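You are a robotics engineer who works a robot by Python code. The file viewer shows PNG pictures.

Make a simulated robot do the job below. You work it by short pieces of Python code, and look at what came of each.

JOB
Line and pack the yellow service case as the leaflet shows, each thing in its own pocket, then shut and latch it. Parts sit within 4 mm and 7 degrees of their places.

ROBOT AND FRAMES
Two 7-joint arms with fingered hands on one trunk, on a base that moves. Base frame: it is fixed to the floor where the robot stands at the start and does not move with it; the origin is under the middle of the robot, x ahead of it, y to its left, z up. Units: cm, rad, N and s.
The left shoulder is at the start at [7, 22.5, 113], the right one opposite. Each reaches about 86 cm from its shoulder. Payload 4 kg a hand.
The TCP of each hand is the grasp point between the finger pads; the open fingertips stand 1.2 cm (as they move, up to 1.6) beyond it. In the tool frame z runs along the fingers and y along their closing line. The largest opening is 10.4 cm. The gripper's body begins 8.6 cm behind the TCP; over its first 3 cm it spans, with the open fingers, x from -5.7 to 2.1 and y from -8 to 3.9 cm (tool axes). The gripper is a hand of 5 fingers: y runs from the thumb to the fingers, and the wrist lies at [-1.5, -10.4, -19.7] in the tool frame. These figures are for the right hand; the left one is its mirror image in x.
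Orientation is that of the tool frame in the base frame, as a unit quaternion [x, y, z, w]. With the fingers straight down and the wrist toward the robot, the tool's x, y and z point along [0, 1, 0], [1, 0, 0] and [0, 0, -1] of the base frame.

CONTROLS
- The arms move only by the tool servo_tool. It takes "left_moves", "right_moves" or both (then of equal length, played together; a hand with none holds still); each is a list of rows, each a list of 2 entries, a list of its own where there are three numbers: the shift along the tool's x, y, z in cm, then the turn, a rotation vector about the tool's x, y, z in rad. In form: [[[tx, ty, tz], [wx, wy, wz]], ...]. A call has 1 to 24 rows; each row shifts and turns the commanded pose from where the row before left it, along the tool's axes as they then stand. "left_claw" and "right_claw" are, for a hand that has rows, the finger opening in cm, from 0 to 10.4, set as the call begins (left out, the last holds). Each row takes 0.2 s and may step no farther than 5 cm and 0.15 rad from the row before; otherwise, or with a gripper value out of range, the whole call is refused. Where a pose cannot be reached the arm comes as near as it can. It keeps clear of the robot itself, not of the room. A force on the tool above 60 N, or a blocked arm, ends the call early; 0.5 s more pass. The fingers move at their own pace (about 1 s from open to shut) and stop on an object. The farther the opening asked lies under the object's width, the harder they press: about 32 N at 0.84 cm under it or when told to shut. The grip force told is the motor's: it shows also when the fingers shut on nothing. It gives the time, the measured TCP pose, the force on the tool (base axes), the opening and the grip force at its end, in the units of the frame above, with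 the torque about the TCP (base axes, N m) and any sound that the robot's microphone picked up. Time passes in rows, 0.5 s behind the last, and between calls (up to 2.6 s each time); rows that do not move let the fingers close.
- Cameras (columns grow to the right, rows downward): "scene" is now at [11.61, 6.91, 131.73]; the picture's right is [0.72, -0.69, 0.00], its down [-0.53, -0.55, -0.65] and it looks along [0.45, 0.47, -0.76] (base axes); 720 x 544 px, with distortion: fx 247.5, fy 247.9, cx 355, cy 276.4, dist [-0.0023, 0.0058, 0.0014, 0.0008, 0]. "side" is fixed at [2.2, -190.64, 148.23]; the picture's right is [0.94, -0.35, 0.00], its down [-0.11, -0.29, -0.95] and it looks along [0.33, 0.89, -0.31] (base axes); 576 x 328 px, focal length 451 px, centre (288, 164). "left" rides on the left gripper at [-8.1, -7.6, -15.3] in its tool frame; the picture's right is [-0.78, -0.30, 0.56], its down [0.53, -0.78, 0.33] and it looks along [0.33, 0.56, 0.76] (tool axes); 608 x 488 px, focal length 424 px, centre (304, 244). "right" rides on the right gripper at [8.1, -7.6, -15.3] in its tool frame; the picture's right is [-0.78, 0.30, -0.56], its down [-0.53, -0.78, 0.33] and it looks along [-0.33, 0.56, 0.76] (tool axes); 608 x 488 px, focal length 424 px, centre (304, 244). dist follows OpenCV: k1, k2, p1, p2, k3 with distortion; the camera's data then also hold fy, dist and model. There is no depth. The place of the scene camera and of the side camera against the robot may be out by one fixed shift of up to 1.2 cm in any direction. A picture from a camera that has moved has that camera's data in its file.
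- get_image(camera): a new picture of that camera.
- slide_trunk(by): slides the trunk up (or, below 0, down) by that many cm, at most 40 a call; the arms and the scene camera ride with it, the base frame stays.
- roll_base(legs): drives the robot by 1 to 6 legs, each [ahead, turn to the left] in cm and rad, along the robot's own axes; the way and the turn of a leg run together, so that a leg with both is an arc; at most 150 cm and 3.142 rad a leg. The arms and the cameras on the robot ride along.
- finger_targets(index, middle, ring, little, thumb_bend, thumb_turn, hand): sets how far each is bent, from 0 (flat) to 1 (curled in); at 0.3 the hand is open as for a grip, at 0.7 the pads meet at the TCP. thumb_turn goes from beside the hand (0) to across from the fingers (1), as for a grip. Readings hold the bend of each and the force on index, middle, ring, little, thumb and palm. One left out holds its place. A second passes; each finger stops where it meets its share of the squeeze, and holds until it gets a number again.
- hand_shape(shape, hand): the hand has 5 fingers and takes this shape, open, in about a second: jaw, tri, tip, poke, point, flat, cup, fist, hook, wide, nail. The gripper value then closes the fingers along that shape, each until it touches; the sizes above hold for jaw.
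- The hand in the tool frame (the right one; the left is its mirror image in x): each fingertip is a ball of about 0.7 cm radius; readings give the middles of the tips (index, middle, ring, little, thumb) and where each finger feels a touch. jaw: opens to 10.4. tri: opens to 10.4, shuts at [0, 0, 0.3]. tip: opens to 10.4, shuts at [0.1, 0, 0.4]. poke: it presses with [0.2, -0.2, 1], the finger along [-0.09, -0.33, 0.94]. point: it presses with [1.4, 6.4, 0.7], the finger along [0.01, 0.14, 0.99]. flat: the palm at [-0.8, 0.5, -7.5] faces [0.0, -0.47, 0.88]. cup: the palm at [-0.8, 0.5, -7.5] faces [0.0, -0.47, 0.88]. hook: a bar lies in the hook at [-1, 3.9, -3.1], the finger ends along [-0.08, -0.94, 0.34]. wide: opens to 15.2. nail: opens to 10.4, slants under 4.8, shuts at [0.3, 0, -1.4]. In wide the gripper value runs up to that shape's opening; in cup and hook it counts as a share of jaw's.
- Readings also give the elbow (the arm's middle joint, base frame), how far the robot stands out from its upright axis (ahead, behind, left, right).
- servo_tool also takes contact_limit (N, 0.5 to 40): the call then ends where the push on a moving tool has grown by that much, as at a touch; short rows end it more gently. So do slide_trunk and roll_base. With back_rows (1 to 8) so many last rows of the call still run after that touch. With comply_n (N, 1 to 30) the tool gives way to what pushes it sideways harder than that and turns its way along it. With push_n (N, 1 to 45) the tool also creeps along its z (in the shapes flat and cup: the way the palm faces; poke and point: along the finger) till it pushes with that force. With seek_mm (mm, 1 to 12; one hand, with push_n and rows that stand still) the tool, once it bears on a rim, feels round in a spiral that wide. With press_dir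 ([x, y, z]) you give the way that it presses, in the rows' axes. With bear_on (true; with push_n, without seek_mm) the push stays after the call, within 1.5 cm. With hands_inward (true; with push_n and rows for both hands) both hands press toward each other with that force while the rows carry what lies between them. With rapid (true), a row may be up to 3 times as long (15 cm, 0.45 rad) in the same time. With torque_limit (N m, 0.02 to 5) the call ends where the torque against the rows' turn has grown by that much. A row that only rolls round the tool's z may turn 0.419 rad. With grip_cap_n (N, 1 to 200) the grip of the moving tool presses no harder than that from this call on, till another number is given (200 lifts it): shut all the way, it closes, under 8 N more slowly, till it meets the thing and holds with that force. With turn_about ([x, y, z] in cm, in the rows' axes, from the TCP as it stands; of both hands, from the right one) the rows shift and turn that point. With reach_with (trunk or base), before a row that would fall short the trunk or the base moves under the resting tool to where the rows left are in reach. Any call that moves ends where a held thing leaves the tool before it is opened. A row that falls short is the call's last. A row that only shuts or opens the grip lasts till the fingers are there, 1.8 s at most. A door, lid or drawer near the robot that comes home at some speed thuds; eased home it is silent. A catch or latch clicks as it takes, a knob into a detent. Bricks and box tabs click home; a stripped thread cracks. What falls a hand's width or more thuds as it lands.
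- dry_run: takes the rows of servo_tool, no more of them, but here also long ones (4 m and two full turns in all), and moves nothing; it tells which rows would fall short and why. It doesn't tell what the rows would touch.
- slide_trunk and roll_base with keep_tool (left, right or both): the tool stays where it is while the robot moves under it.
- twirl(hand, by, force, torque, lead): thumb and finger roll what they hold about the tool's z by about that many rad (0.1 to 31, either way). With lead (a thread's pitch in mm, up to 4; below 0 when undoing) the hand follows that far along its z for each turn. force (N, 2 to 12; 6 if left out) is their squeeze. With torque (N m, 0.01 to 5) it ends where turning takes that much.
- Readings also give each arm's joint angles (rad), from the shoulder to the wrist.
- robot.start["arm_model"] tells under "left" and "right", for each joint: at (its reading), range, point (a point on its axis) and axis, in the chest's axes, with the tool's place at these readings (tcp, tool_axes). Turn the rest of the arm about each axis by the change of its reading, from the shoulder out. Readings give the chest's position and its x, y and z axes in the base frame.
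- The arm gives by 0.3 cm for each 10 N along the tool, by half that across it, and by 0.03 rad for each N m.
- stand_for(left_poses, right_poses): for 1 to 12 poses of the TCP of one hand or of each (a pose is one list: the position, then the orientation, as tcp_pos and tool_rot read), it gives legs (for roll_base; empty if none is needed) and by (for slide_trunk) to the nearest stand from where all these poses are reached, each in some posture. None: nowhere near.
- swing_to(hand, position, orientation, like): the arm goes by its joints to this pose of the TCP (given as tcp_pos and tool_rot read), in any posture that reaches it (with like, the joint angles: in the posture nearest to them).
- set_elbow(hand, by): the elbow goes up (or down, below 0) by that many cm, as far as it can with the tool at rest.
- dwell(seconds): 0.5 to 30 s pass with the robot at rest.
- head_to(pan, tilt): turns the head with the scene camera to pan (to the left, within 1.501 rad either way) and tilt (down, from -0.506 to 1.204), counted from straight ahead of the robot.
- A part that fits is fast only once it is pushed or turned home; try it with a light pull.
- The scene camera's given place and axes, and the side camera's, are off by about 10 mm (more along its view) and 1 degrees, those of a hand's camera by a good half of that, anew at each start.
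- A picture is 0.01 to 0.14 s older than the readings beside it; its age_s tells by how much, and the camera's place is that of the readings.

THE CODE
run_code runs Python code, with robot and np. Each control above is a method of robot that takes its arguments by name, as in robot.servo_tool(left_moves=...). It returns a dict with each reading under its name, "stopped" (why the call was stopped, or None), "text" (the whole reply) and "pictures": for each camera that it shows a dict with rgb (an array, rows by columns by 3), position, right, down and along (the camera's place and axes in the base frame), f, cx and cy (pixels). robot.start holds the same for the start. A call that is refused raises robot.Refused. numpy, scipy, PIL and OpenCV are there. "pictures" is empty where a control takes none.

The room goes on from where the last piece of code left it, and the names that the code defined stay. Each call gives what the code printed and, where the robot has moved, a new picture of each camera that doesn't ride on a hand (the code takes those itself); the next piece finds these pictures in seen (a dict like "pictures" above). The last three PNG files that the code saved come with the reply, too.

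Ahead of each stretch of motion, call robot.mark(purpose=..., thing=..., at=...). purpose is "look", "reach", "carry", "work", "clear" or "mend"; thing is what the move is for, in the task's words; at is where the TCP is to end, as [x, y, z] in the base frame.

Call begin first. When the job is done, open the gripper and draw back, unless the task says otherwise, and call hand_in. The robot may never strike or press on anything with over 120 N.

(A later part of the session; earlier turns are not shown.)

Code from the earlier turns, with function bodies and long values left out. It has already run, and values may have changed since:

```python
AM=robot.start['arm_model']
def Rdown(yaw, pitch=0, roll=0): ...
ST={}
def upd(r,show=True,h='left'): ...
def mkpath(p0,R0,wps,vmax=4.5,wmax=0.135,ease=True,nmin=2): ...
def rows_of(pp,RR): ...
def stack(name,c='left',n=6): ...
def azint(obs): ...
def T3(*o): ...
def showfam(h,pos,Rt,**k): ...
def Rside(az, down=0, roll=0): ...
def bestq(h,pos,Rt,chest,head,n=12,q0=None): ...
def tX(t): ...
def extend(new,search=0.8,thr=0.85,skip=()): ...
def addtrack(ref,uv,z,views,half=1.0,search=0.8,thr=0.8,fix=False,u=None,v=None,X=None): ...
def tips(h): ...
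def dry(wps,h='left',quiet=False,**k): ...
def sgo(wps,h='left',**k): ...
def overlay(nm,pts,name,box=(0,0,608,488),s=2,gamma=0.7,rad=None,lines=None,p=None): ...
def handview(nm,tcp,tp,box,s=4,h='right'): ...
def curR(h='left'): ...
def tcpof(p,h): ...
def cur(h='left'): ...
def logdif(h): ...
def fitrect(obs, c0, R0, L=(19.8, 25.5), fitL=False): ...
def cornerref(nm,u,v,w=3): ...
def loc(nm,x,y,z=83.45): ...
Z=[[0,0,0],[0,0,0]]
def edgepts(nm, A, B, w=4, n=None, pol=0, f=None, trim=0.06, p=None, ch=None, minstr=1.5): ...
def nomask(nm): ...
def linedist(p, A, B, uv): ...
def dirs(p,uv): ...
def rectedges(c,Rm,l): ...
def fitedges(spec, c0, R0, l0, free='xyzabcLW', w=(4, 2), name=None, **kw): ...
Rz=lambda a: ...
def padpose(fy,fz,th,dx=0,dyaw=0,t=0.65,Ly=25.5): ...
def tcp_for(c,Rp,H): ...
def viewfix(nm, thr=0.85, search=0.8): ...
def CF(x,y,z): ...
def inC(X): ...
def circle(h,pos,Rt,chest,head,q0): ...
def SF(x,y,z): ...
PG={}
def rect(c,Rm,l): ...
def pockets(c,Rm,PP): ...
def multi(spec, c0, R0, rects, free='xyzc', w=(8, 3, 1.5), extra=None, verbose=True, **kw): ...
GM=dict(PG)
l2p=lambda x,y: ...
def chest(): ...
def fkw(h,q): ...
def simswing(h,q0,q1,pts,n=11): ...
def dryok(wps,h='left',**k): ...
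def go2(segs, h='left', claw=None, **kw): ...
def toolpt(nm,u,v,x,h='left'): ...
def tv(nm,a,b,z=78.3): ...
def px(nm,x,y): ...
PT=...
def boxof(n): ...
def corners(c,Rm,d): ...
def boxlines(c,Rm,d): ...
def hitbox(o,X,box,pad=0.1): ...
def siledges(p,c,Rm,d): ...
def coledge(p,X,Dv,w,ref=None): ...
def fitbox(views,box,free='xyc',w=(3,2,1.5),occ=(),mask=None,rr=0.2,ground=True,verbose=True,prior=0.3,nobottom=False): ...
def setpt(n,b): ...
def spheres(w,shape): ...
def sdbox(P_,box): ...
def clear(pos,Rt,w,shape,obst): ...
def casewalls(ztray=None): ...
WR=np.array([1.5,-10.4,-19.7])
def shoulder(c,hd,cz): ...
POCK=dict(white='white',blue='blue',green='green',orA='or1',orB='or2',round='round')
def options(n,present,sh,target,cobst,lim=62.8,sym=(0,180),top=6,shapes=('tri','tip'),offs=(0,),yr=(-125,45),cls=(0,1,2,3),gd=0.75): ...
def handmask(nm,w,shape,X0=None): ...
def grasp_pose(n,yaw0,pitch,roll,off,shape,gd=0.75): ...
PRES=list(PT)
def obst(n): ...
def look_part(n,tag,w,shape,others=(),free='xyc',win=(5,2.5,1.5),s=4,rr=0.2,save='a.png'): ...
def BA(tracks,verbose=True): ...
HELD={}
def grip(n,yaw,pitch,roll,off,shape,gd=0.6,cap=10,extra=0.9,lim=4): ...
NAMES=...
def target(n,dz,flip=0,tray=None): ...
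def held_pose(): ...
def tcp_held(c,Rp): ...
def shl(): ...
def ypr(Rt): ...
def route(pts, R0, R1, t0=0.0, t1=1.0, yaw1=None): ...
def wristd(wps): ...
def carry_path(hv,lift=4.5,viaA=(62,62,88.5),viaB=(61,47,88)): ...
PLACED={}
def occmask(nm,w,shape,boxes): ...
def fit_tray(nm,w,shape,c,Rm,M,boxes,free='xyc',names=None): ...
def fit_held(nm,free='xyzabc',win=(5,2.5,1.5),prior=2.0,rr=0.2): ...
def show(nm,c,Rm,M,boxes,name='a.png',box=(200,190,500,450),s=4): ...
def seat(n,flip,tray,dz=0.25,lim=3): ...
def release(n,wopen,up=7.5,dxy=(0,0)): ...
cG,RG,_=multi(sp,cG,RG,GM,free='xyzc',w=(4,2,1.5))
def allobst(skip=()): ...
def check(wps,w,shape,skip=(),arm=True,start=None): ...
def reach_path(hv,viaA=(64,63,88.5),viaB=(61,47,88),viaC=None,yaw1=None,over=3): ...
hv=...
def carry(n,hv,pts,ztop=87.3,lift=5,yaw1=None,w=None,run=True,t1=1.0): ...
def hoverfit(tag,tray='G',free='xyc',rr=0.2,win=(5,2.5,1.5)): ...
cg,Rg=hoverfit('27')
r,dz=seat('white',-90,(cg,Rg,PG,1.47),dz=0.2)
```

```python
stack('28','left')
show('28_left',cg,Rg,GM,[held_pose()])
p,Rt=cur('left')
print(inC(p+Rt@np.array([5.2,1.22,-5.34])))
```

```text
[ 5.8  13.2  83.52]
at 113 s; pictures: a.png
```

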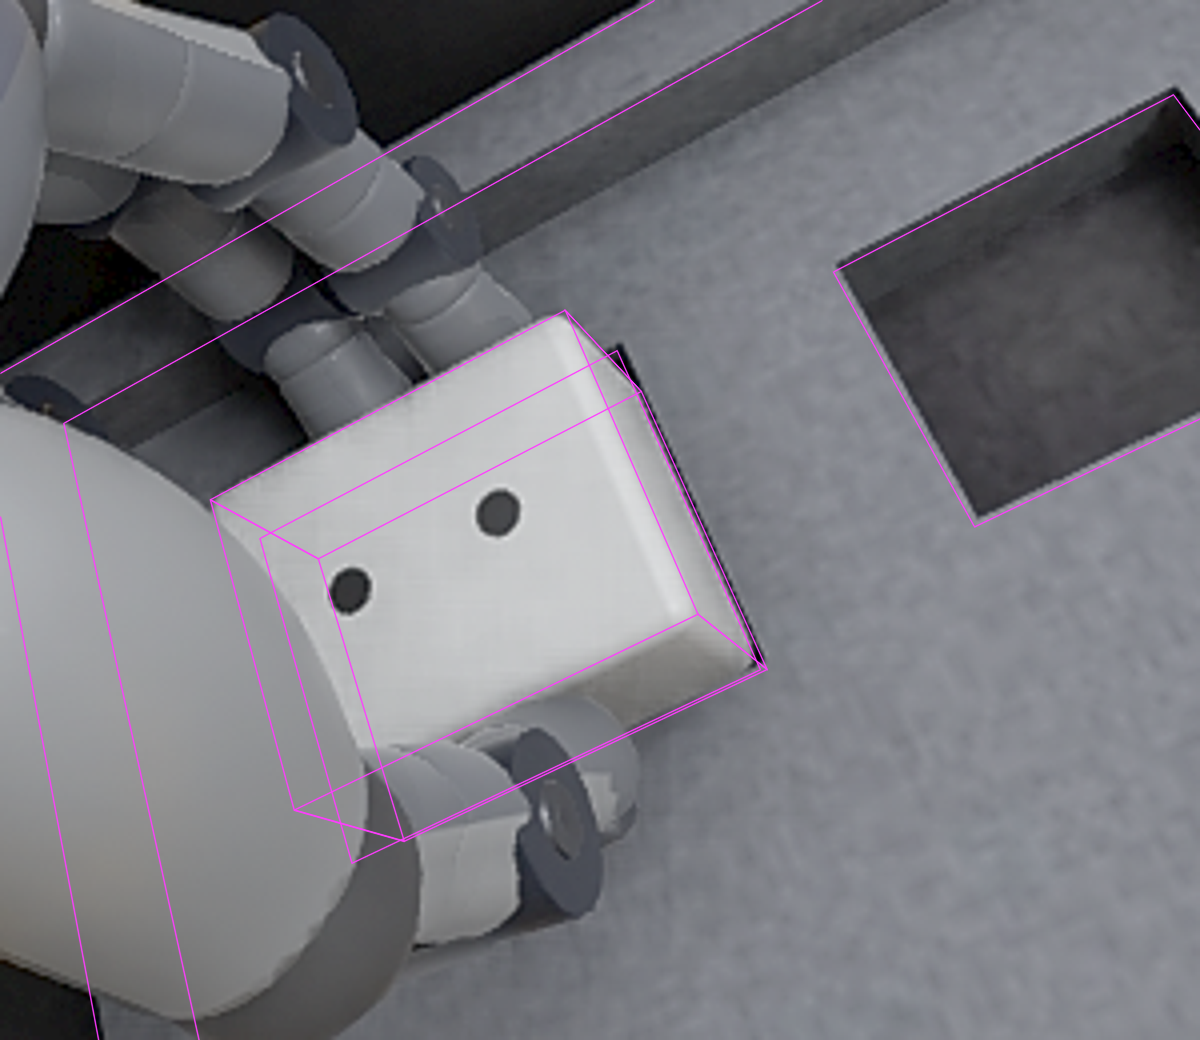

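```python
def spheres(w,shape):
    yt=w/2+0.7;S_=[]
    def chain(pts):
        for (a,ra),(b,rb) in zip(pts[:-1],pts[1:]):
            for t in(0,.33,.66): S_.append((*(np.array(a)*(1-t)+np.array(b)*t),ra*(1-t)+rb*t))
        S_.append((*pts[-1][0],pts[-1][1]))
    pip=min(4.85,2.3+0.5*w)
    fs=[(-0.88,-0.95),(0.92,0.9)] if shape=='tri' else [(-0.1,-0.7)]
    for x,xk in fs: chain([((x,yt,.38),.7),(((2*x+xk)/3,yt+0.75*(1 if w<7 else 0.3),-1.1),.8),((xk,max(pip,yt-1),-3.2),.95),((xk,2.8,-7.5),1.1)])
    for x in([2.5] if shape=='tri' else [0.95,2.5]): chain([((x,-0.4,-6.4),.7),((x,-0.3,-3.9),.8),((x+0.1,1.9,-3.3),.95),((x+0.2,2.8,-7.3),1.1)])
    chain([((3.66,-0.7,-7.1),.7),((3.9,-0.4,-5.3),.8),((4.4,1.4,-4.9),.95),((4.7,2.2,-8.3),1.1)])
    chain([((0,-yt,.33),.8),((0,-yt-0.9*(1 if w<7 else 0.2),-1.8),.95),((0,-4.7,-5.5),1.5),((0.5,-5.5,-9),2.2)])
    return np.array(S_)
r=release('white',4.3,up=7.5)
c,Rm,d=PLACED['white'];PLACED['white']=(np.array([c[0],c[1],cG[2]-1.47+PG['white'][0][2]+d[2]/2]),Rm,d)
stack('29','left');show('29_left',cg,Rg,GM,list(PLACED.values()))
print(PLACED, PRES, PG)
```

```text
t 114.9 stop None | pos [57.54, 38.46, 86.83] F [0.2, 0.2, -0.2] w 4.24 g 0.0
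[]
{'green': (array([57.43, 23.8 , 77.86]), array([[-0.  , -1.  , -0.  ],
       [ 1.  , -0.  , -0.01],
       [ 0.01, -0.  ,  1.  ]]), array([5.85, 2.71, 2.75])), 'white': (array([57.45, 38.54, 77.55]), array([[ 0.,  1., -0.],
       [-1.,  0., -0.],
       [-0.,  0.,  1.]]), array([4.78, 3.77, 2.72]))} ['blue', 'orA', 'orB', 'round', 'rcoil', 'bcoil', 'inst', 'rprobe', 'bprobe', 'bclip', 'rclip'] {'white': (array([ 4.5 ,  7.47, -1.48]), array([4.22, 5.2 ])), 'blue': (array([ 4.49,  0.04, -1.48]), array([3.42, 4.22])), 'green': (array([ 4.49, -7.45, -1.48]), array([3.22, 6.26])), 'or1': (array([-3.96,  7.46, -1.48]), array([2.44, 5.19])), 'or2': (array([-3.96,  0.01, -1.48]), array([2.43, 5.18])), 'round': (array([-3.97, -7.45, -1.48]), array([3.84, 3.84]))}
at 115 s; pictures: scene, side, a.png
```

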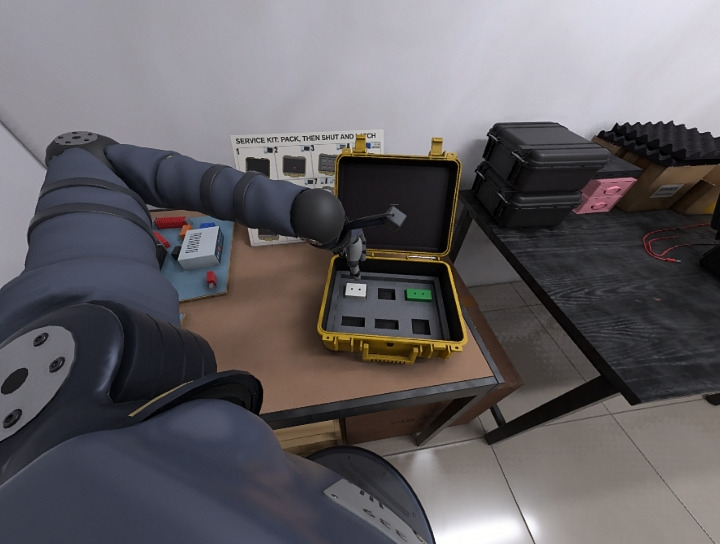

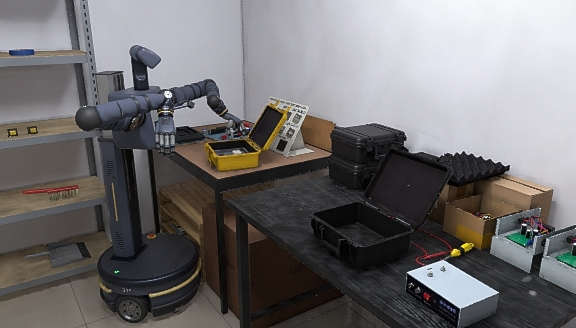

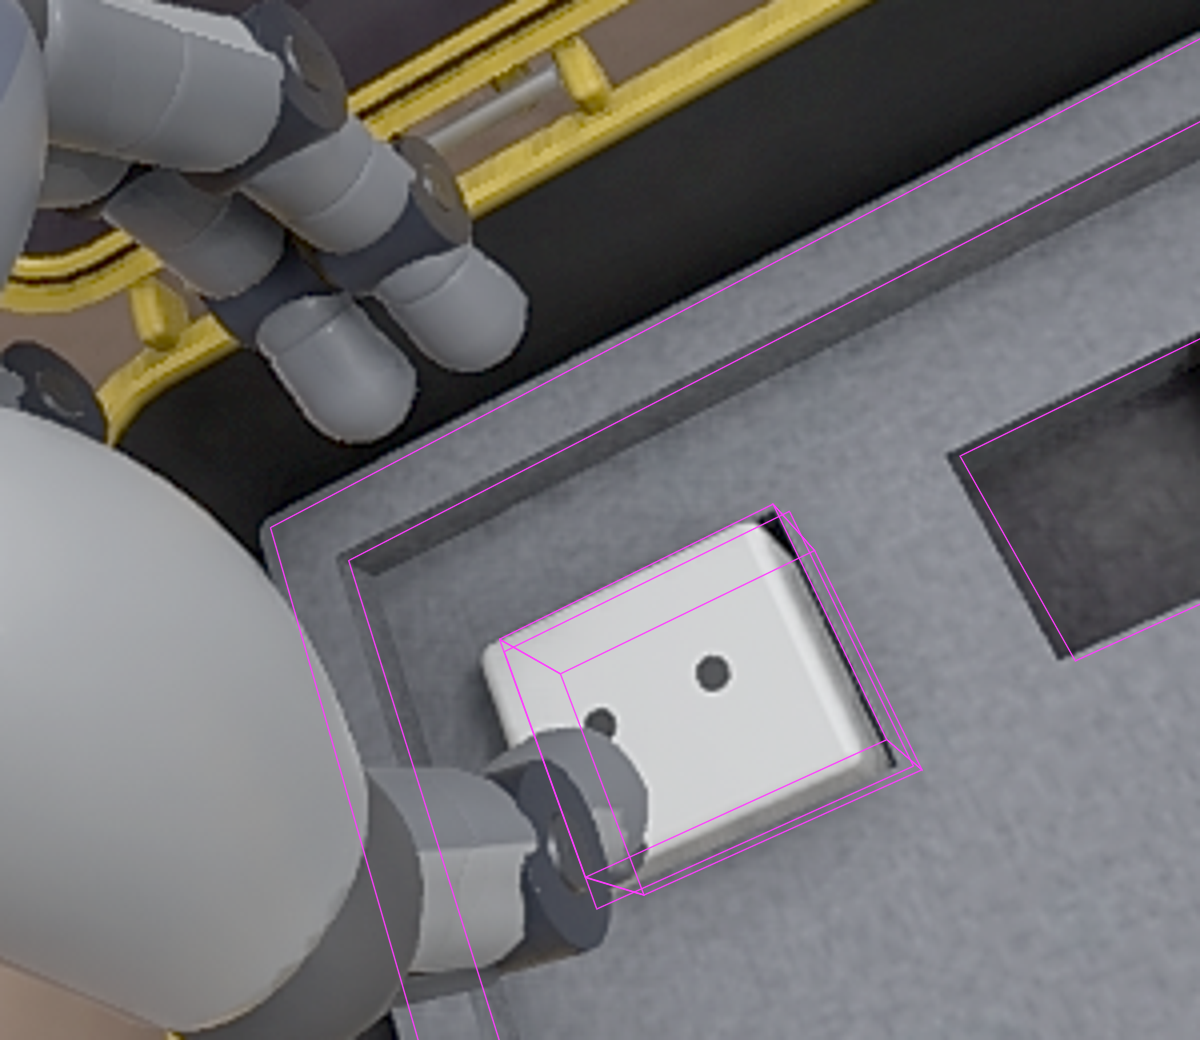

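```python
def cob(): 
    o=casewalls(cG[2]); o.update(PLACED); return o
def gtarget(n):
    a,l=PG[POCK[n]];return cG+RG@a+[0,0,-1.47+PT[n][5]/2],RG
print(shl(), ypr(RG))
for n in ['blue','orB','orA']:
    print(n);t=gtarget(n);options(n,PRES,shl(),(t[0],t[1]@Rz(90)),cob(),offs=(0,-0.5,0.5),gd=0.6)
```

```text
[ 24.34  54.34 106.24] [ 90.27   0.   180.  ]
blue
   0.80 tri 104 0 0 0 60.7 0.77 orA -90 0.46 wB
   0.75 tip 104 0 0 0 60.7 0.82 orA -90 0.46 wB
   0.60 tip -76 0 25 0.5 62.7 0.68 inst -90 0.34 green
   0.18 tri -76 0 25 0.5 62.7 0.37 inst -90 0.05 green
   -0.31 tri 14 0 0 0.5 55.5 -0.75 inst 0 0.63 tB
   -0.41 tip 14 0 0 0.5 55.5 -0.75 inst 0 0.63 tB
orB
   0.84 tip 25 0 25 0 62.5 1.2 mat -90 1.77 wF
   0.35 tip 115 -5 -25 0.5 62.1 0.59 rcoil 0 0.63 wF
   -0.03 tri 115 -5 -25 0 62.7 0.17 mat 0 0.45 wF
orA
   1.02 tri 106 -5 0 -0.5 62.3 0.91 blue 0 0.88 wF
   0.92 tip 106 -5 0 -0.5 62.3 0.91 blue 0 0.88 wF
   -0.07 tip -74 -5 30 0.5 62.3 0.15 blue 0 0.59 wF
   -0.35 tip 16 0 0 -0.5 56.6 0.27 rcoil -90 -0.52 tL
   -0.36 tri -74 -10 25 0.5 62.7 -0.16 inst 0 1.13 wF
at 115 s; pictures: none, as the robot has not moved
```

```python
def ev(n,yaw,pitch,roll,off,shape,flip,tray=None,gd=0.6,cobst=None,extra=0.9):
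    g,Rt,wd=grasp_pose(n,yaw,pitch,roll,off,shape,gd)
    c,Rm,d=boxof(n);h=(Rt.T@(c-g),Rt.T@Rm)
    c_,R_,PP,depth=tray or (cG,RG,PG,1.47)
    a,l=PP[POCK[n]];Rp=R_@Rz(flip);ct=c_+R_@a+[0,0,-depth+d[2]/2+0.2]
    p2,R2=tcp_for(ct,Rp,h)
    O=obst(n);O['mat']=(np.array([70,90,75.]),np.eye(3),np.array([80,80,2.]))
    print(n,yaw,pitch,roll,off,shape,'| pick',np.round(np.linalg.norm(g+Rt@WR-shl()),1),np.round(np.linalg.norm(g+[0,0,4.5]+Rt@WR-shl()),1),clear(g,Rt,wd+extra,shape,O),'| place',ypr(R2).round(),np.round(np.linalg.norm(p2+R2@WR-shl()),1),np.round(np.linalg.norm(p2+[0,0,8]+R2@WR-shl()),1),clear(p2,R2,wd+0.6,shape,cobst or cob()))
    return (g,Rt),(p2,R2)
for roll,off in[(0,0),(3,0),(5,0),(0,-0.3),(3,-0.3),(5,-0.5)]:
    a,b=ev('blue',104,0,roll,off,'tri',-90)
    a,b=ev('blue',104,0,roll,off,'tri',90)
```

```text
blue 104 0 0 0 tri | pick 60.7 60.2 (np.float64(0.7683921644098934), 'orA') | place [90.  0.  0.] 46.7 46.1 (np.float64(0.4073403888134399), 'green')
blue 104 0 0 0 tri | pick 60.7 60.2 (np.float64(0.7683921644098934), 'orA') | place [-90.   0.   0.] 37.6 36.9 (np.float64(0.39083706388609873), 'green')
blue 104 0 3 0 tri | pick 61.7 61.3 (np.float64(0.7707712804907281), 'orA') | place [90. -0.  3.] 47.4 46.8 (np.float64(0.3821410497859139), 'green')
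blue 104 0 3 0 tri | pick 61.7 61.3 (np.float64(0.7707712804907281), 'orA') | place [-90.  -0.   3.] 36.7 35.9 (np.float64(0.33605213797518907), 'green')
blue 104 0 5 0 tri | pick 62.4 62.0 (np.float64(0.7620329903485812), 'orA') | place [90. -0.  5.] 47.9 47.3 (np.float64(0.36510577394711774), 'green')
blue 104 0 5 0 tri | pick 62.4 62.0 (np.float64(0.7620329903485812), 'orA') | place [-90.   0.   5.] 36.0 35.2 (np.float64(0.30144085530984044), 'green')
blue 104 0 0 -0.3 tri | pick 61.0 60.5 (np.float64(0.7805785785409227), 'orA') | place [90.  0.  0.] 46.9 46.3 (np.float64(0.407301847471746), 'green')
blue 104 0 0 -0.3 tri | pick 61.0 60.5 (np.float64(0.7805785785409227), 'orA') | place [-90.   0.   0.] 37.4 36.6 (np.float64(0.39088511489912037), 'green')
blue 104 0 3 -0.3 tri | pick 62.0 61.6 (np.float64(0.7829766799898066), 'orA') | place [90. -0.  3.] 47.6 47.0 (np.float64(0.382106179045514), 'green')
blue 104 0 3 -0.3 tri | pick 62.0 61.6 (np.float64(0.7829766799898066), 'orA') | place [-90.  -0.   3.] 36.4 35.6 (np.float64(0.3360927813262269), 'green')
blue 104 0 5 -0.5 tri | pick 62.9 62.5 (np.float64(0.7840063258706518), 'orA') | place [90. -0.  5.] 48.3 47.7 (np.float64(0.3650521886688256), 'green')
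blue 104 0 5 -0.5 tri | pick 62.9 62.5 (np.float64(0.7840063258706518), 'orA') | place [-90.   0.   5.] 35.6 34.8 (np.float64(0.30318708249358695), 'green')
at 115 s; pictures: none, as the robot has not moved
```

```python
c,Rm,d=PLACED['green'];PLACED['green']=(np.array([c[0],c[1],77.57]),Rm,d)
a,b=ev('blue',104,0,0,-0.3,'tri',-90)
ch,hd=chest()
print(np.array(AM['left']['range']).T)
for z in(0,8):
    q,e,mg,pt=bestq('left',b[0]+[0,0,z],b[1],ch,hd);print(q,e,mg,pt[3])
    print(dry([(b[0]+[0,0,8],Rdown(45,0,0)),(b[0]+[0,0,z],b[1])],'left'))
```

```text
blue 104 0 0 -0.3 tri | pick 61.0 60.5 (np.float64(0.7805785785409227), 'orA') | place [90.  0.  0.] 46.9 46.3 (np.float64(0.5818919689275237), 'green')
[[-1.15 -0.4  -2.57  0.03 -2.86 -2.01 -3.  ]
 [ 2.97  2.57  2.57  2.51  2.86  2.01  3.  ]]
[ 2.05  0.15 -2.56  1.59  2.18 -1.43  2.99] 0.9610888893676286 0.010000000000000231 [ 52.22  42.91 119.83]
13 rows: left hand would fall short: row 13 (row 13: joint 3, 7 at its end (1 is at the shoulder); short by 0.9 cm and 0.052 rad; another posture of the arm reaches the last pose; with reach_with the robot looks for a place from which the rows are in reach)
False
[ 2.23  0.18 -2.52  1.65  2.24 -1.53  2.99] 0.0022921069156458243 0.010000000000000231 [ 50.07  45.18 124.86]
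13 rows: every row is in reach
True
at 115 s; pictures: scene, side
```

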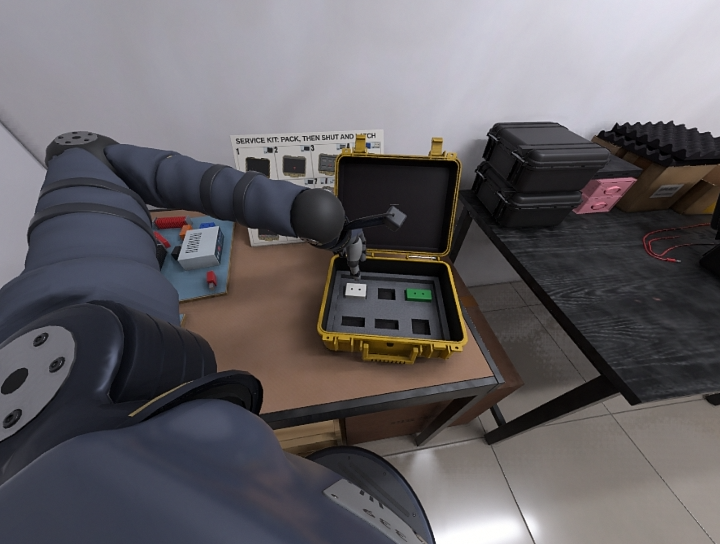

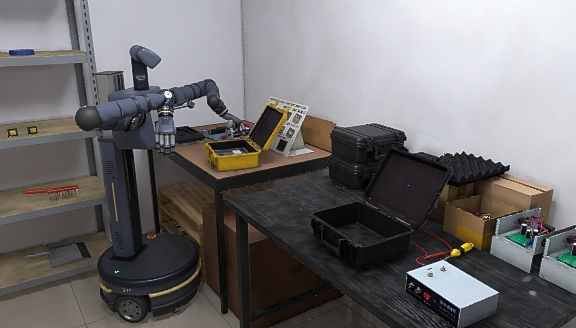

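```python
n='blue';G=(104,0,0,-0.3,'tri')
g,Rt,wd=grasp_pose(n,*G,0.6);hv=(g+[0,0,4.5],Rt)
wps=reach_path(hv,viaA=(63,63,89),viaB=(59,46,88.5),viaC=(73,81,88),yaw1=104)
check(wps,wd+0.9,'tri');print([ (w[0].round(1).tolist(),ypr(w[1]).round().tolist()) for w in wps]);print(dry(wps,'left'))
```

```text
wrist (np.float64(24.4), np.float64(60.5), 16) | nearest [(2.16, 'leaflet', '90%'), (3.11, 'wB', '0%'), (3.24, 'lid', '16%'), (3.26, 'inst', '100%'), (3.28, 'wL', '9%')]
[([59.0, 46.0, 88.5], [6.0, -0.0, -9.0]), ([63.0, 63.0, 89.0], [43.0, -0.0, -6.0]), ([73.0, 81.0, 88.0], [87.0, -0.0, -2.0]), ([77.8, 86.5, 85.9], [104.0, 0.0, 0.0]), ([79.3, 87.5, 82.9], [104.0, 0.0, 0.0])]
16 rows: every row is in reach
True
at 115 s; pictures: scene, side
```

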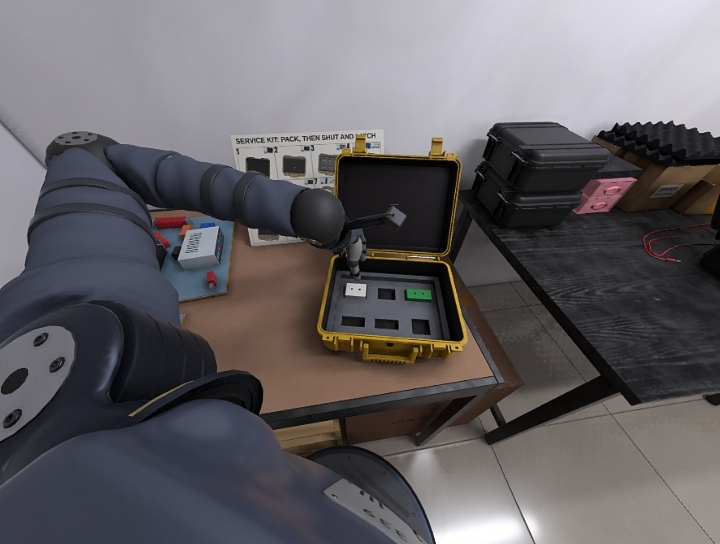

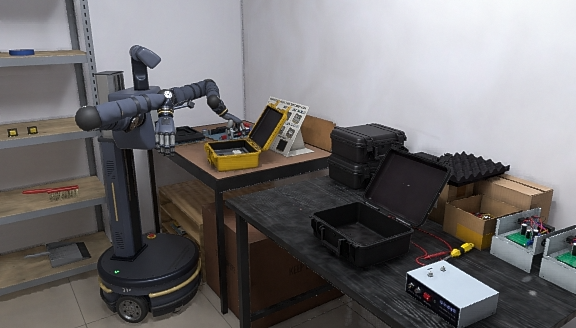

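```python
robot.mark(purpose="reach",thing=NAMES[n],at=g.tolist())
r=sgo(wps,claw=wd+0.9)
look_part(n,'30',wd+0.9,'tri')
```

```text
t 118.6 stop None | pos [79.31, 87.79, 82.73] F [-0.3, 0.3, -0.1] w 4.68 g 0.1
   err [-0.11  0.2  -0.24] [-0.14  0.08 -0.28] q [ 1.7   1.27 -1.96  0.78  1.17 -1.58  1.85] elb [49.87, 75.54, 107.1] chest z 106.41
  c [78.91 87.47 77.28] ypr [-74.73   0.     0.  ] d [3.78 2.97 2.72] n 36 med 0.35
blue moved by [-0.14 -0.01  1.73]
at 119 s; pictures: scene, side, a.png
```

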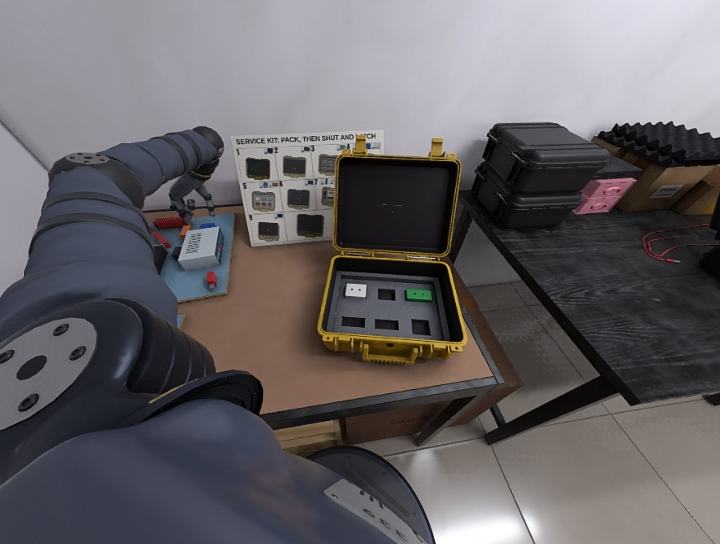

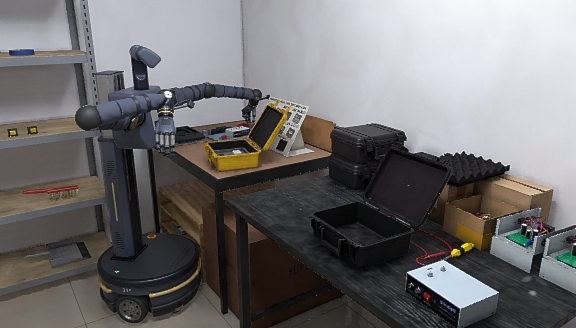

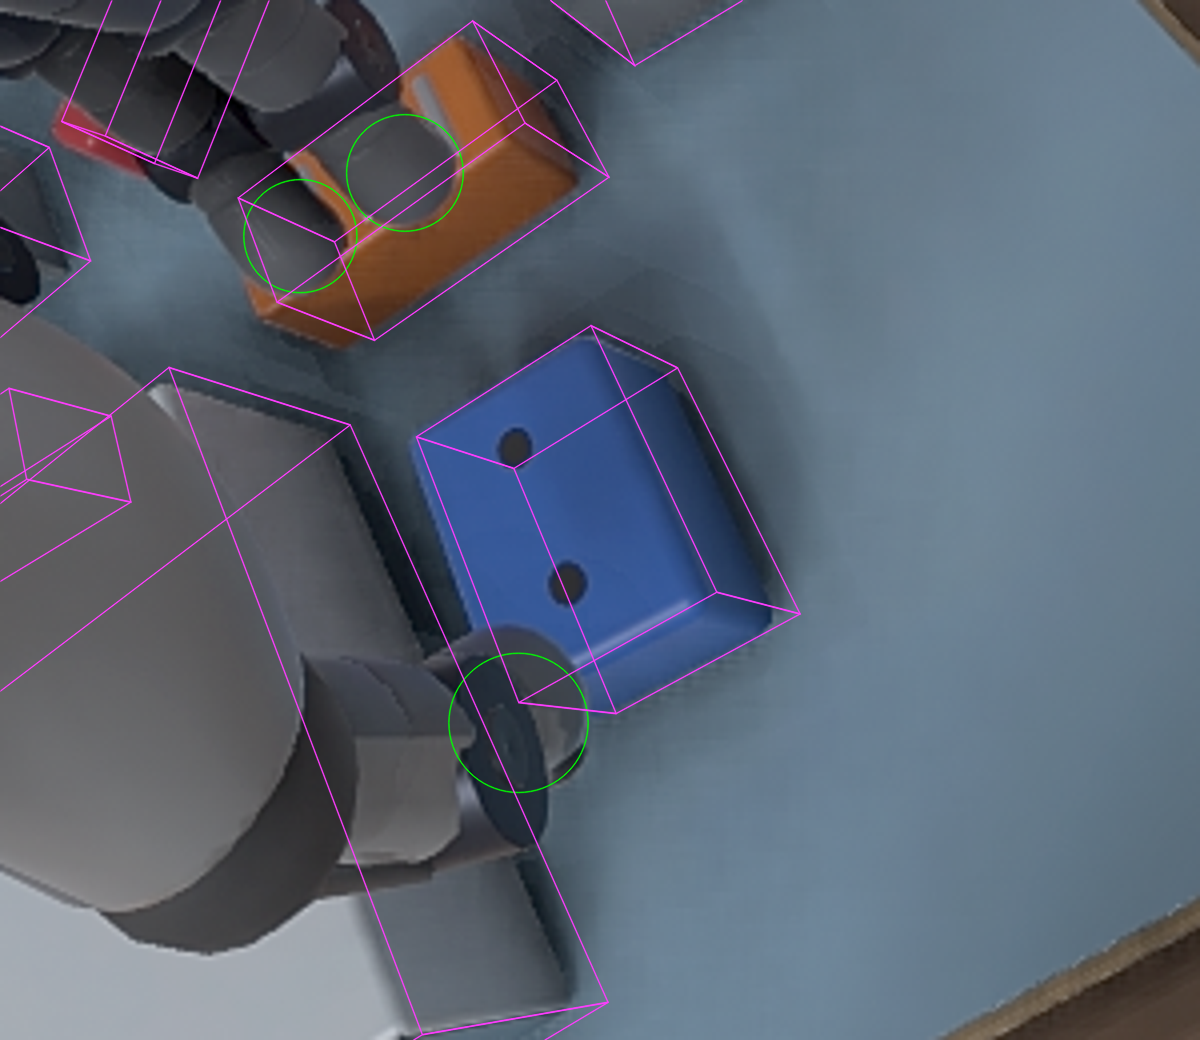

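```python
G=(104,0,0,-0.2,'tri')
ok=grip(n,*G);print(ok)
if ok:
    PRES.remove(n)
    hv=tcp_held(*target(n,1.47+1.3,90));print(hv[0],ypr(hv[1]))
    carry(n,hv,[(73,81,88),(63,63,89),(60,47,88.5)],yaw1=-90,run=False)
```

```text
clearance (np.float64(0.7667538953612196), 'orA')
t 120.7 stop None | pos [79.3, 87.35, 78.39] F [-0.1, 0.0, 0.1] w 4.68 g 0.2
   err [ 0.08 -0.31 -0.03] [-0.08  0.1   0.22] ff [0.1, 0.0, 0.0, 0.0, 0.1, 0.1] T [0.03, 0.03, 0.01]
t 122.0 stop None | pos [79.3, 87.34, 78.42] F [0.1, -0.3, 0.2] w 3.64 g 10.0
  ff [4.7, 4.3, 0.1, 0.0, 9.1, 0.0] tips [[-0.78, 2.53, 0.36], [0.86, 2.43, 0.39], [-0.03, -2.58, 0.26]] [[-0.74, 2.04, 0.45], [0.87, 1.97, 0.32], None, None, [0.05, -2.01, 0.3]]
True
[57.31 31.63 81.44] [-89.55  -0.04   0.1 ]
wrist (np.float64(28.0), np.float64(61.2), 28) | nearest [(0.83, 'inst', '0%'), (1.11, 'leaflet', '10%'), (1.43, 'orA', '0%'), (2.13, 'p_white', '100%'), (2.18, 'wB', '100%')]
30 rows
at 122 s; pictures: scene, side
```

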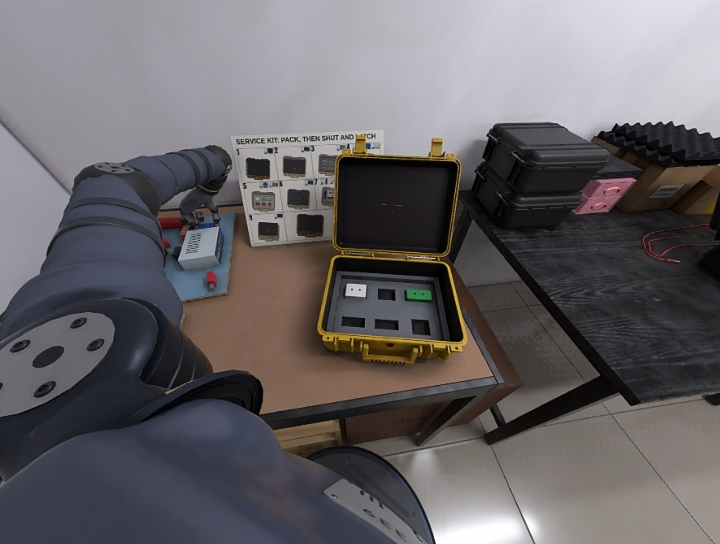

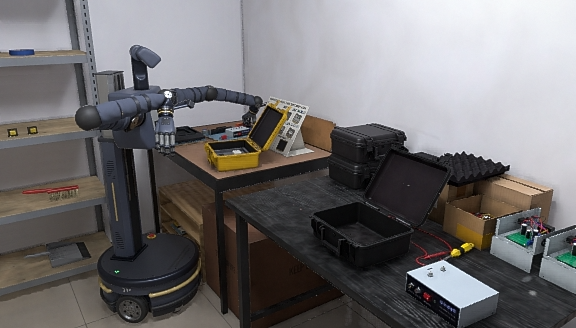

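```python
pts=[(72,84,88),(62.5,64,89),(59.5,47,88.5)]
carry(n,hv,pts,yaw1=-90)
cg,Rg=hoverfit('31')
```

```text
wrist (np.float64(27.7), np.float64(61.2), 28) | nearest [(0.83, 'inst', '0%'), (1.43, 'orA', '0%'), (1.87, 'leaflet', '8%'), (2.13, 'p_white', '100%'), (2.18, 'wB', '100%')]
30 rows
t 127.5 stop None | pos [58.47, 37.3, 87.81] F [-0.3, 0.5, -0.4] w 3.62 g 10.1
t 129.0 stop None | pos [57.58, 31.89, 81.29] F [0.1, -0.3, 1.3] w 3.63 g 10.3
   err [ 0.25 -0.04 -0.22] q [ 1.75  1.12 -1.96  2.04  1.66 -0.71 -0.2 ] elbow [52.69, 71.71, 108.39] ff [4.1, 4.9, 0.0, 0.0, 9.0, 0.1]
  c [57.95 31.19 80.1 ] ypr [89.01 -0.22 -0.32] d [3.78 2.97 2.72] n 23 med 0.07
held shift [ 0.18 -0.08  0.  ] rot [-0.    0.   -1.55]
tray shift [ 0.2  -0.01  0.  ] yaw -0.19
at 129 s; pictures: scene, side, a.png
```

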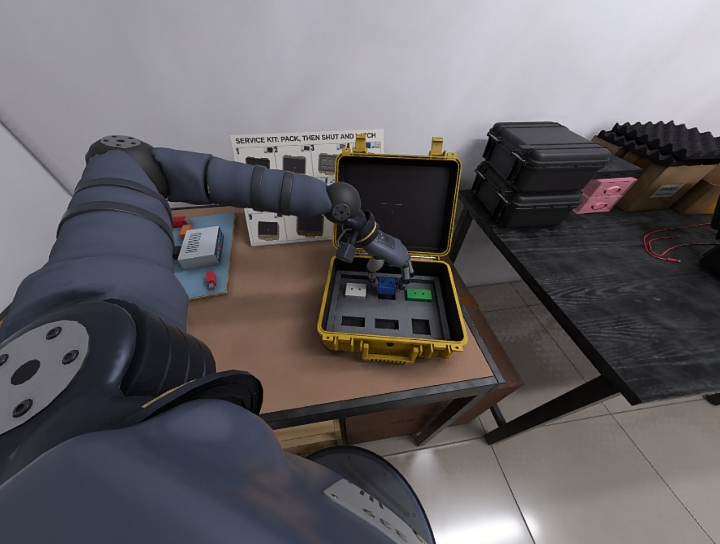

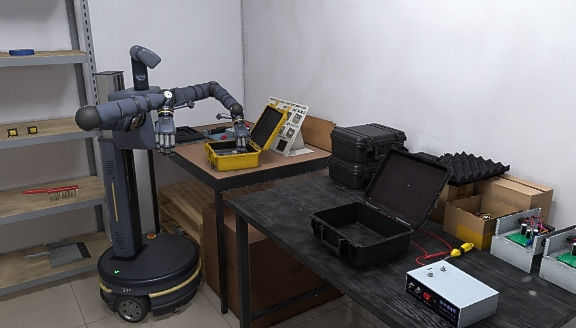

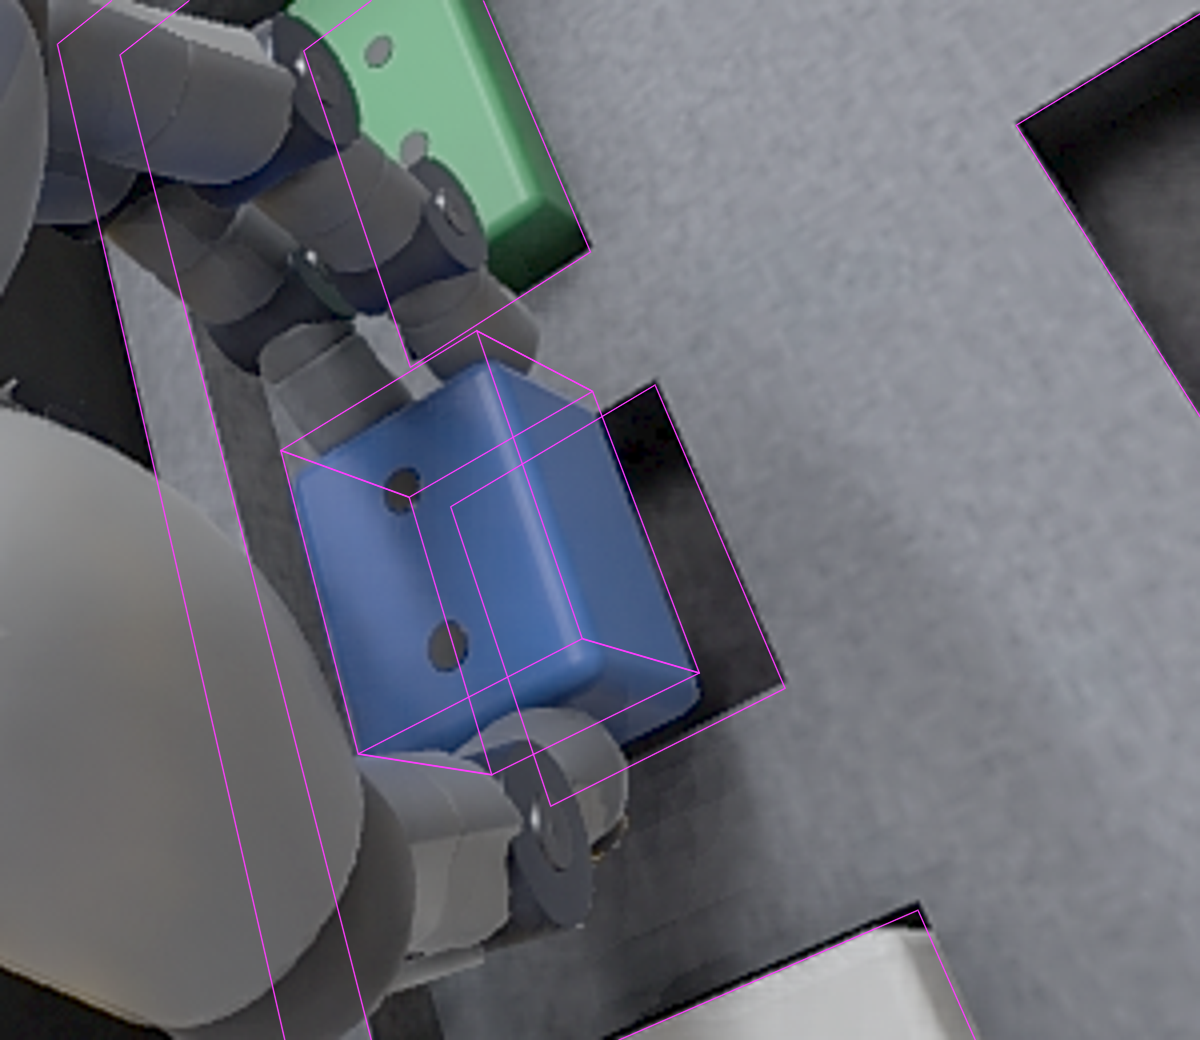

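```python
print(HELD['t'],ST['left_fingertips'])
tp=np.array(ST['left_fingertips']);HELD['t'][1]=(tp[:2,1].mean()+tp[4,1])/2
fit_held('31_left',free='xyc',prior=1.0,rr=0.2,win=(4,2.5,1.5));print(HELD['t'])
show('31_left',cg,Rg,GM,[held_pose()])
```

```text
[0.37 0.41 1.12] [[-0.99, 2.42, 0.36], [0.81, 2.46, 0.39], [2.51, -0.39, -6.67], [3.68, -0.44, -6.97], [0.07, -2.61, 0.29]]
  c [57.95 31.47 80.1 ] ypr [89.04 -0.22 -0.32] d [3.78 2.97 2.72] n 20 med 0.02
held shift [ 0.01 -0.21  0.  ] rot [ 0.   -0.    0.03]
[0.38 0.13 1.12]
at 129 s; pictures: a.png
```

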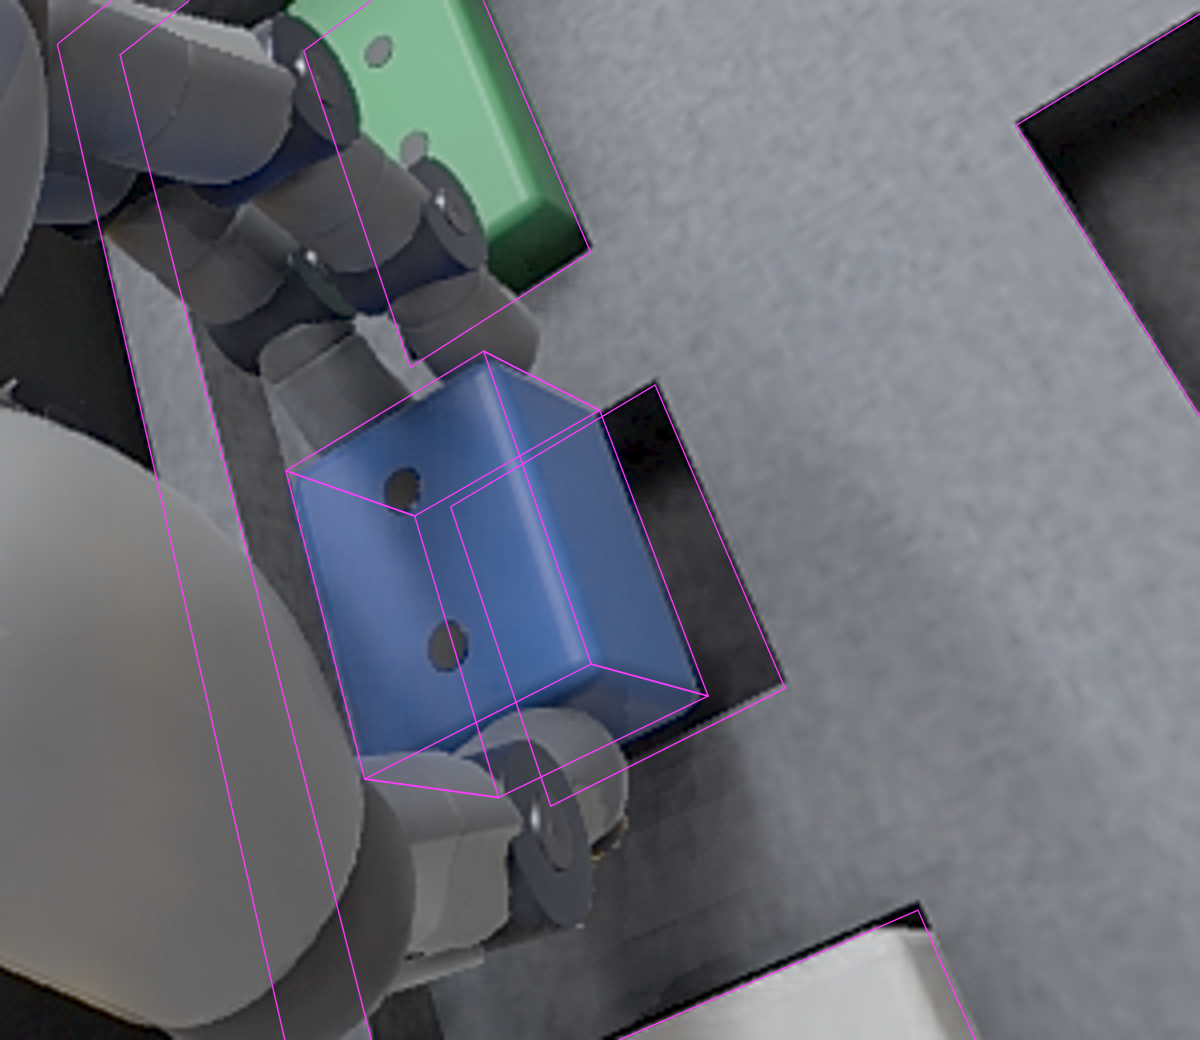

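```python
HELD['t'][1]=0.08
def grip(n,yaw,pitch,roll,off,shape,gd=0.6,cap=10,extra=0.9,lim=4):
    g,Rt,wd=grasp_pose(n,yaw,pitch,roll,off,shape,gd)
    print('clearance',clear(g,Rt,wd+extra,shape,obst(n)))
    robot.mark(purpose="reach",thing=NAMES[n],at=g.tolist())
    p,_=cur('left')
    r=go2([([(g+[0,0,min(2.2,max(0.8,p[2]-g[2]-1))],Rt)],1.2,0.1),([(g+[0,0,0.3],Rt)],0.7,0.1),([(g,Rt)],0.3,0.1)],contact_limit=lim)
    if r['stopped'] or max(r['left_finger forces'])>1.5: print('TOUCH before closing');return False
    r=upd(robot.servo_tool(left_moves=[Z],left_claw=0,grip_cap_n=cap))
    print('  ff',r['left_finger forces'],'tips',np.array(r['left_fingertips'])[[0,1,4]].tolist(),r.get('left_touch'))
    p,Rt=cur('left');c,Rm,d=boxof(n)
    tp=np.array(r['left_fingertips']);mid=((tp[:2].mean(0) if shape=='tri' else tp[0])+tp[4])/2
    ax=Rz(ypr(Rt)[0])[:,0];c=c+ax*((p+Rt@mid-c)@ax+0.05)
    h0=Rt.T@(c-p)
    HELD.update(n=n,t=h0,R=Rt.T@Rm,d=d,wd=wd,shape=shape)
    return r['left_finger forces'][4]>cap*0.5 and r['left_gripper_width']>wd-1.3
r,dz=seat('blue',90,(cg,Rg,PG,1.47),dz=0.15)
print(r['left_touch'])
```

```text
tips above plate [0.79 0.77 0.87]
t 131.1 stop None | pos [57.37, 31.46, 78.93] F [0.1, -0.5, 0.3] w 3.44 g 9.8
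   err [-0.02  0.05  0.1 ] [ 0.01  0.13 -0.33] ff [4.7, 4.4, 0.0, 0.0, 8.9, 0.0] T [0.02, 0.0, -0.03]
part vs seat [-0.03  0.04  0.25] [ 0.01  0.13 -0.33]
[[-0.89, 1.84, 0.34], [0.97, 2.03, 0.28], None, None, [-0.04, -1.94, 0.28]]
at 131 s; pictures: scene, side
```

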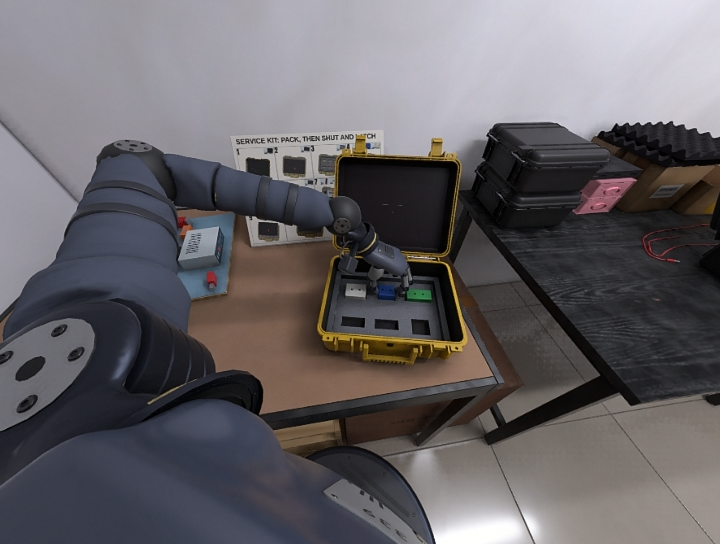

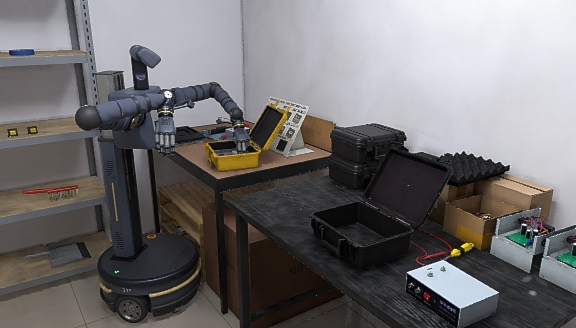

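```python
r=release('blue',4.3,up=7.5)
def settle(n,ztop_floor):
    c,Rm,d=PLACED[n];PLACED[n]=(np.array([c[0],c[1],ztop_floor+d[2]/2]),Rm,d)
ZG=cG[2]-1.48-1.47
settle('blue',ZG)
stack('32','left');show('32_left',cg,Rg,GM,list(PLACED.values()))
for args in[('orA',106,-5,0,-0.5,'tri',90),('orA',106,0,0,0,'tri',90),('orA',-74,0,30,0.5,'tip',-90),('orA',-74,0,35,0,'tip',-90),('orA',-74,0,35,0,'tri',-90),('orA',16,0,0,0,'tip',-90),('orA',16,10,0,0,'tip',-90),('orA',16,-10,0,0,'tip',-90),('orB',25,0,25,0,'tip',-90),('orB',25,0,20,0,'tip',-90),('round',90,0,0,0,'tri',-90)]:
    ev(*args)
print(PT['orA'],PT['orB'],PT['round'])
```

```text
t 133.2 stop None | pos [57.43, 31.55, 86.41] F [-0.7, 0.4, -0.8] w 4.12 g 0.1
[]
orA 106 -5 0 -0.5 tri | pick 62.4 62.0 (np.float64(0.9319576450092228), 'mat') | place [-180.   -5.    0.] 37.9 37.3 (np.float64(0.9190016450730998), 'tF')
orA 106 0 0 0 tri | pick 61.6 61.2 (np.float64(1.2), 'mat') | place [-180.    0.    0.] 39.8 39.1 (np.float64(1.224093392413627), 'tF')
orA -74 0 30 0.5 tip | pick 63.3 62.7 (np.float64(0.4372256481446175), 'inst') | place [-180.   -0.   30.] 37.1 35.9 (np.float64(0.986351602407777), 'wL')
orA -74 0 35 0 tip | pick 61.7 61.1 (np.float64(-0.3150747645974631), 'inst') | place [-180.   -0.   35.] 37.0 35.6 (np.float64(-0.06329555087191152), 'wL')
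orA -74 0 35 0 tri | pick 61.8 61.1 (np.float64(-0.5215599863342202), 'inst') | place [-180.   -0.   35.] 37.1 35.6 (np.float64(-0.6443608253281619), 'wL')
orA 16 0 0 0 tip | pick 56.9 56.5 (np.float64(-0.22791581432590363), 'rcoil') | place [-90.   0.   0.] 27.7 26.8 (np.float64(-0.5871841801732496), 'tL')
orA 16 10 0 0 tip | pick 54.4 53.7 (np.float64(-0.21845138139954923), 'rcoil') | place [-90.  10.   0.] 28.1 26.4 (np.float64(-1.4138770247001844), 'wL')
orA 16 -10 0 0 tip | pick 60.1 59.7 (np.float64(-0.22026123634898398), 'rcoil') | place [-90. -10.  -0.] 28.4 27.8 (np.float64(-0.3781612404756633), 'tL')
orB 25 0 25 0 tip | pick 62.5 62.0 (np.float64(1.1971892336110954), 'mat') | place [-90.  -0.  25.] 23.4 21.7 (np.float64(1.7074462591194748), 'wF')
orB 25 0 20 0 tip | pick 63.0 62.5 (np.float64(1.1981907786235808), 'mat') | place [-90.  -0.  20.] 24.5 23.1 (np.float64(2.3911048740742427), 'wF')
round 90 0 0 0 tri | pick 41.1 40.5 (np.float64(1.0299999999999983), 'mat') | place [0. 0. 0.] 33.3 32.4 (np.float64(0.08029382337886792), 'wF')
[np.float64(76.80318297110928), np.float64(93.1661713563804), np.float64(16.42861013414341), 4.75, 2.0, 2.65] [np.float64(76.39770539842017), np.float64(106.77500753896109), np.float64(24.77282497156075), 4.75, 2.0, 2.65] [50.5, 96.55, 0, 3.4, 3.4, 2.48]
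at 133 s; pictures: scene, side, a.png
```

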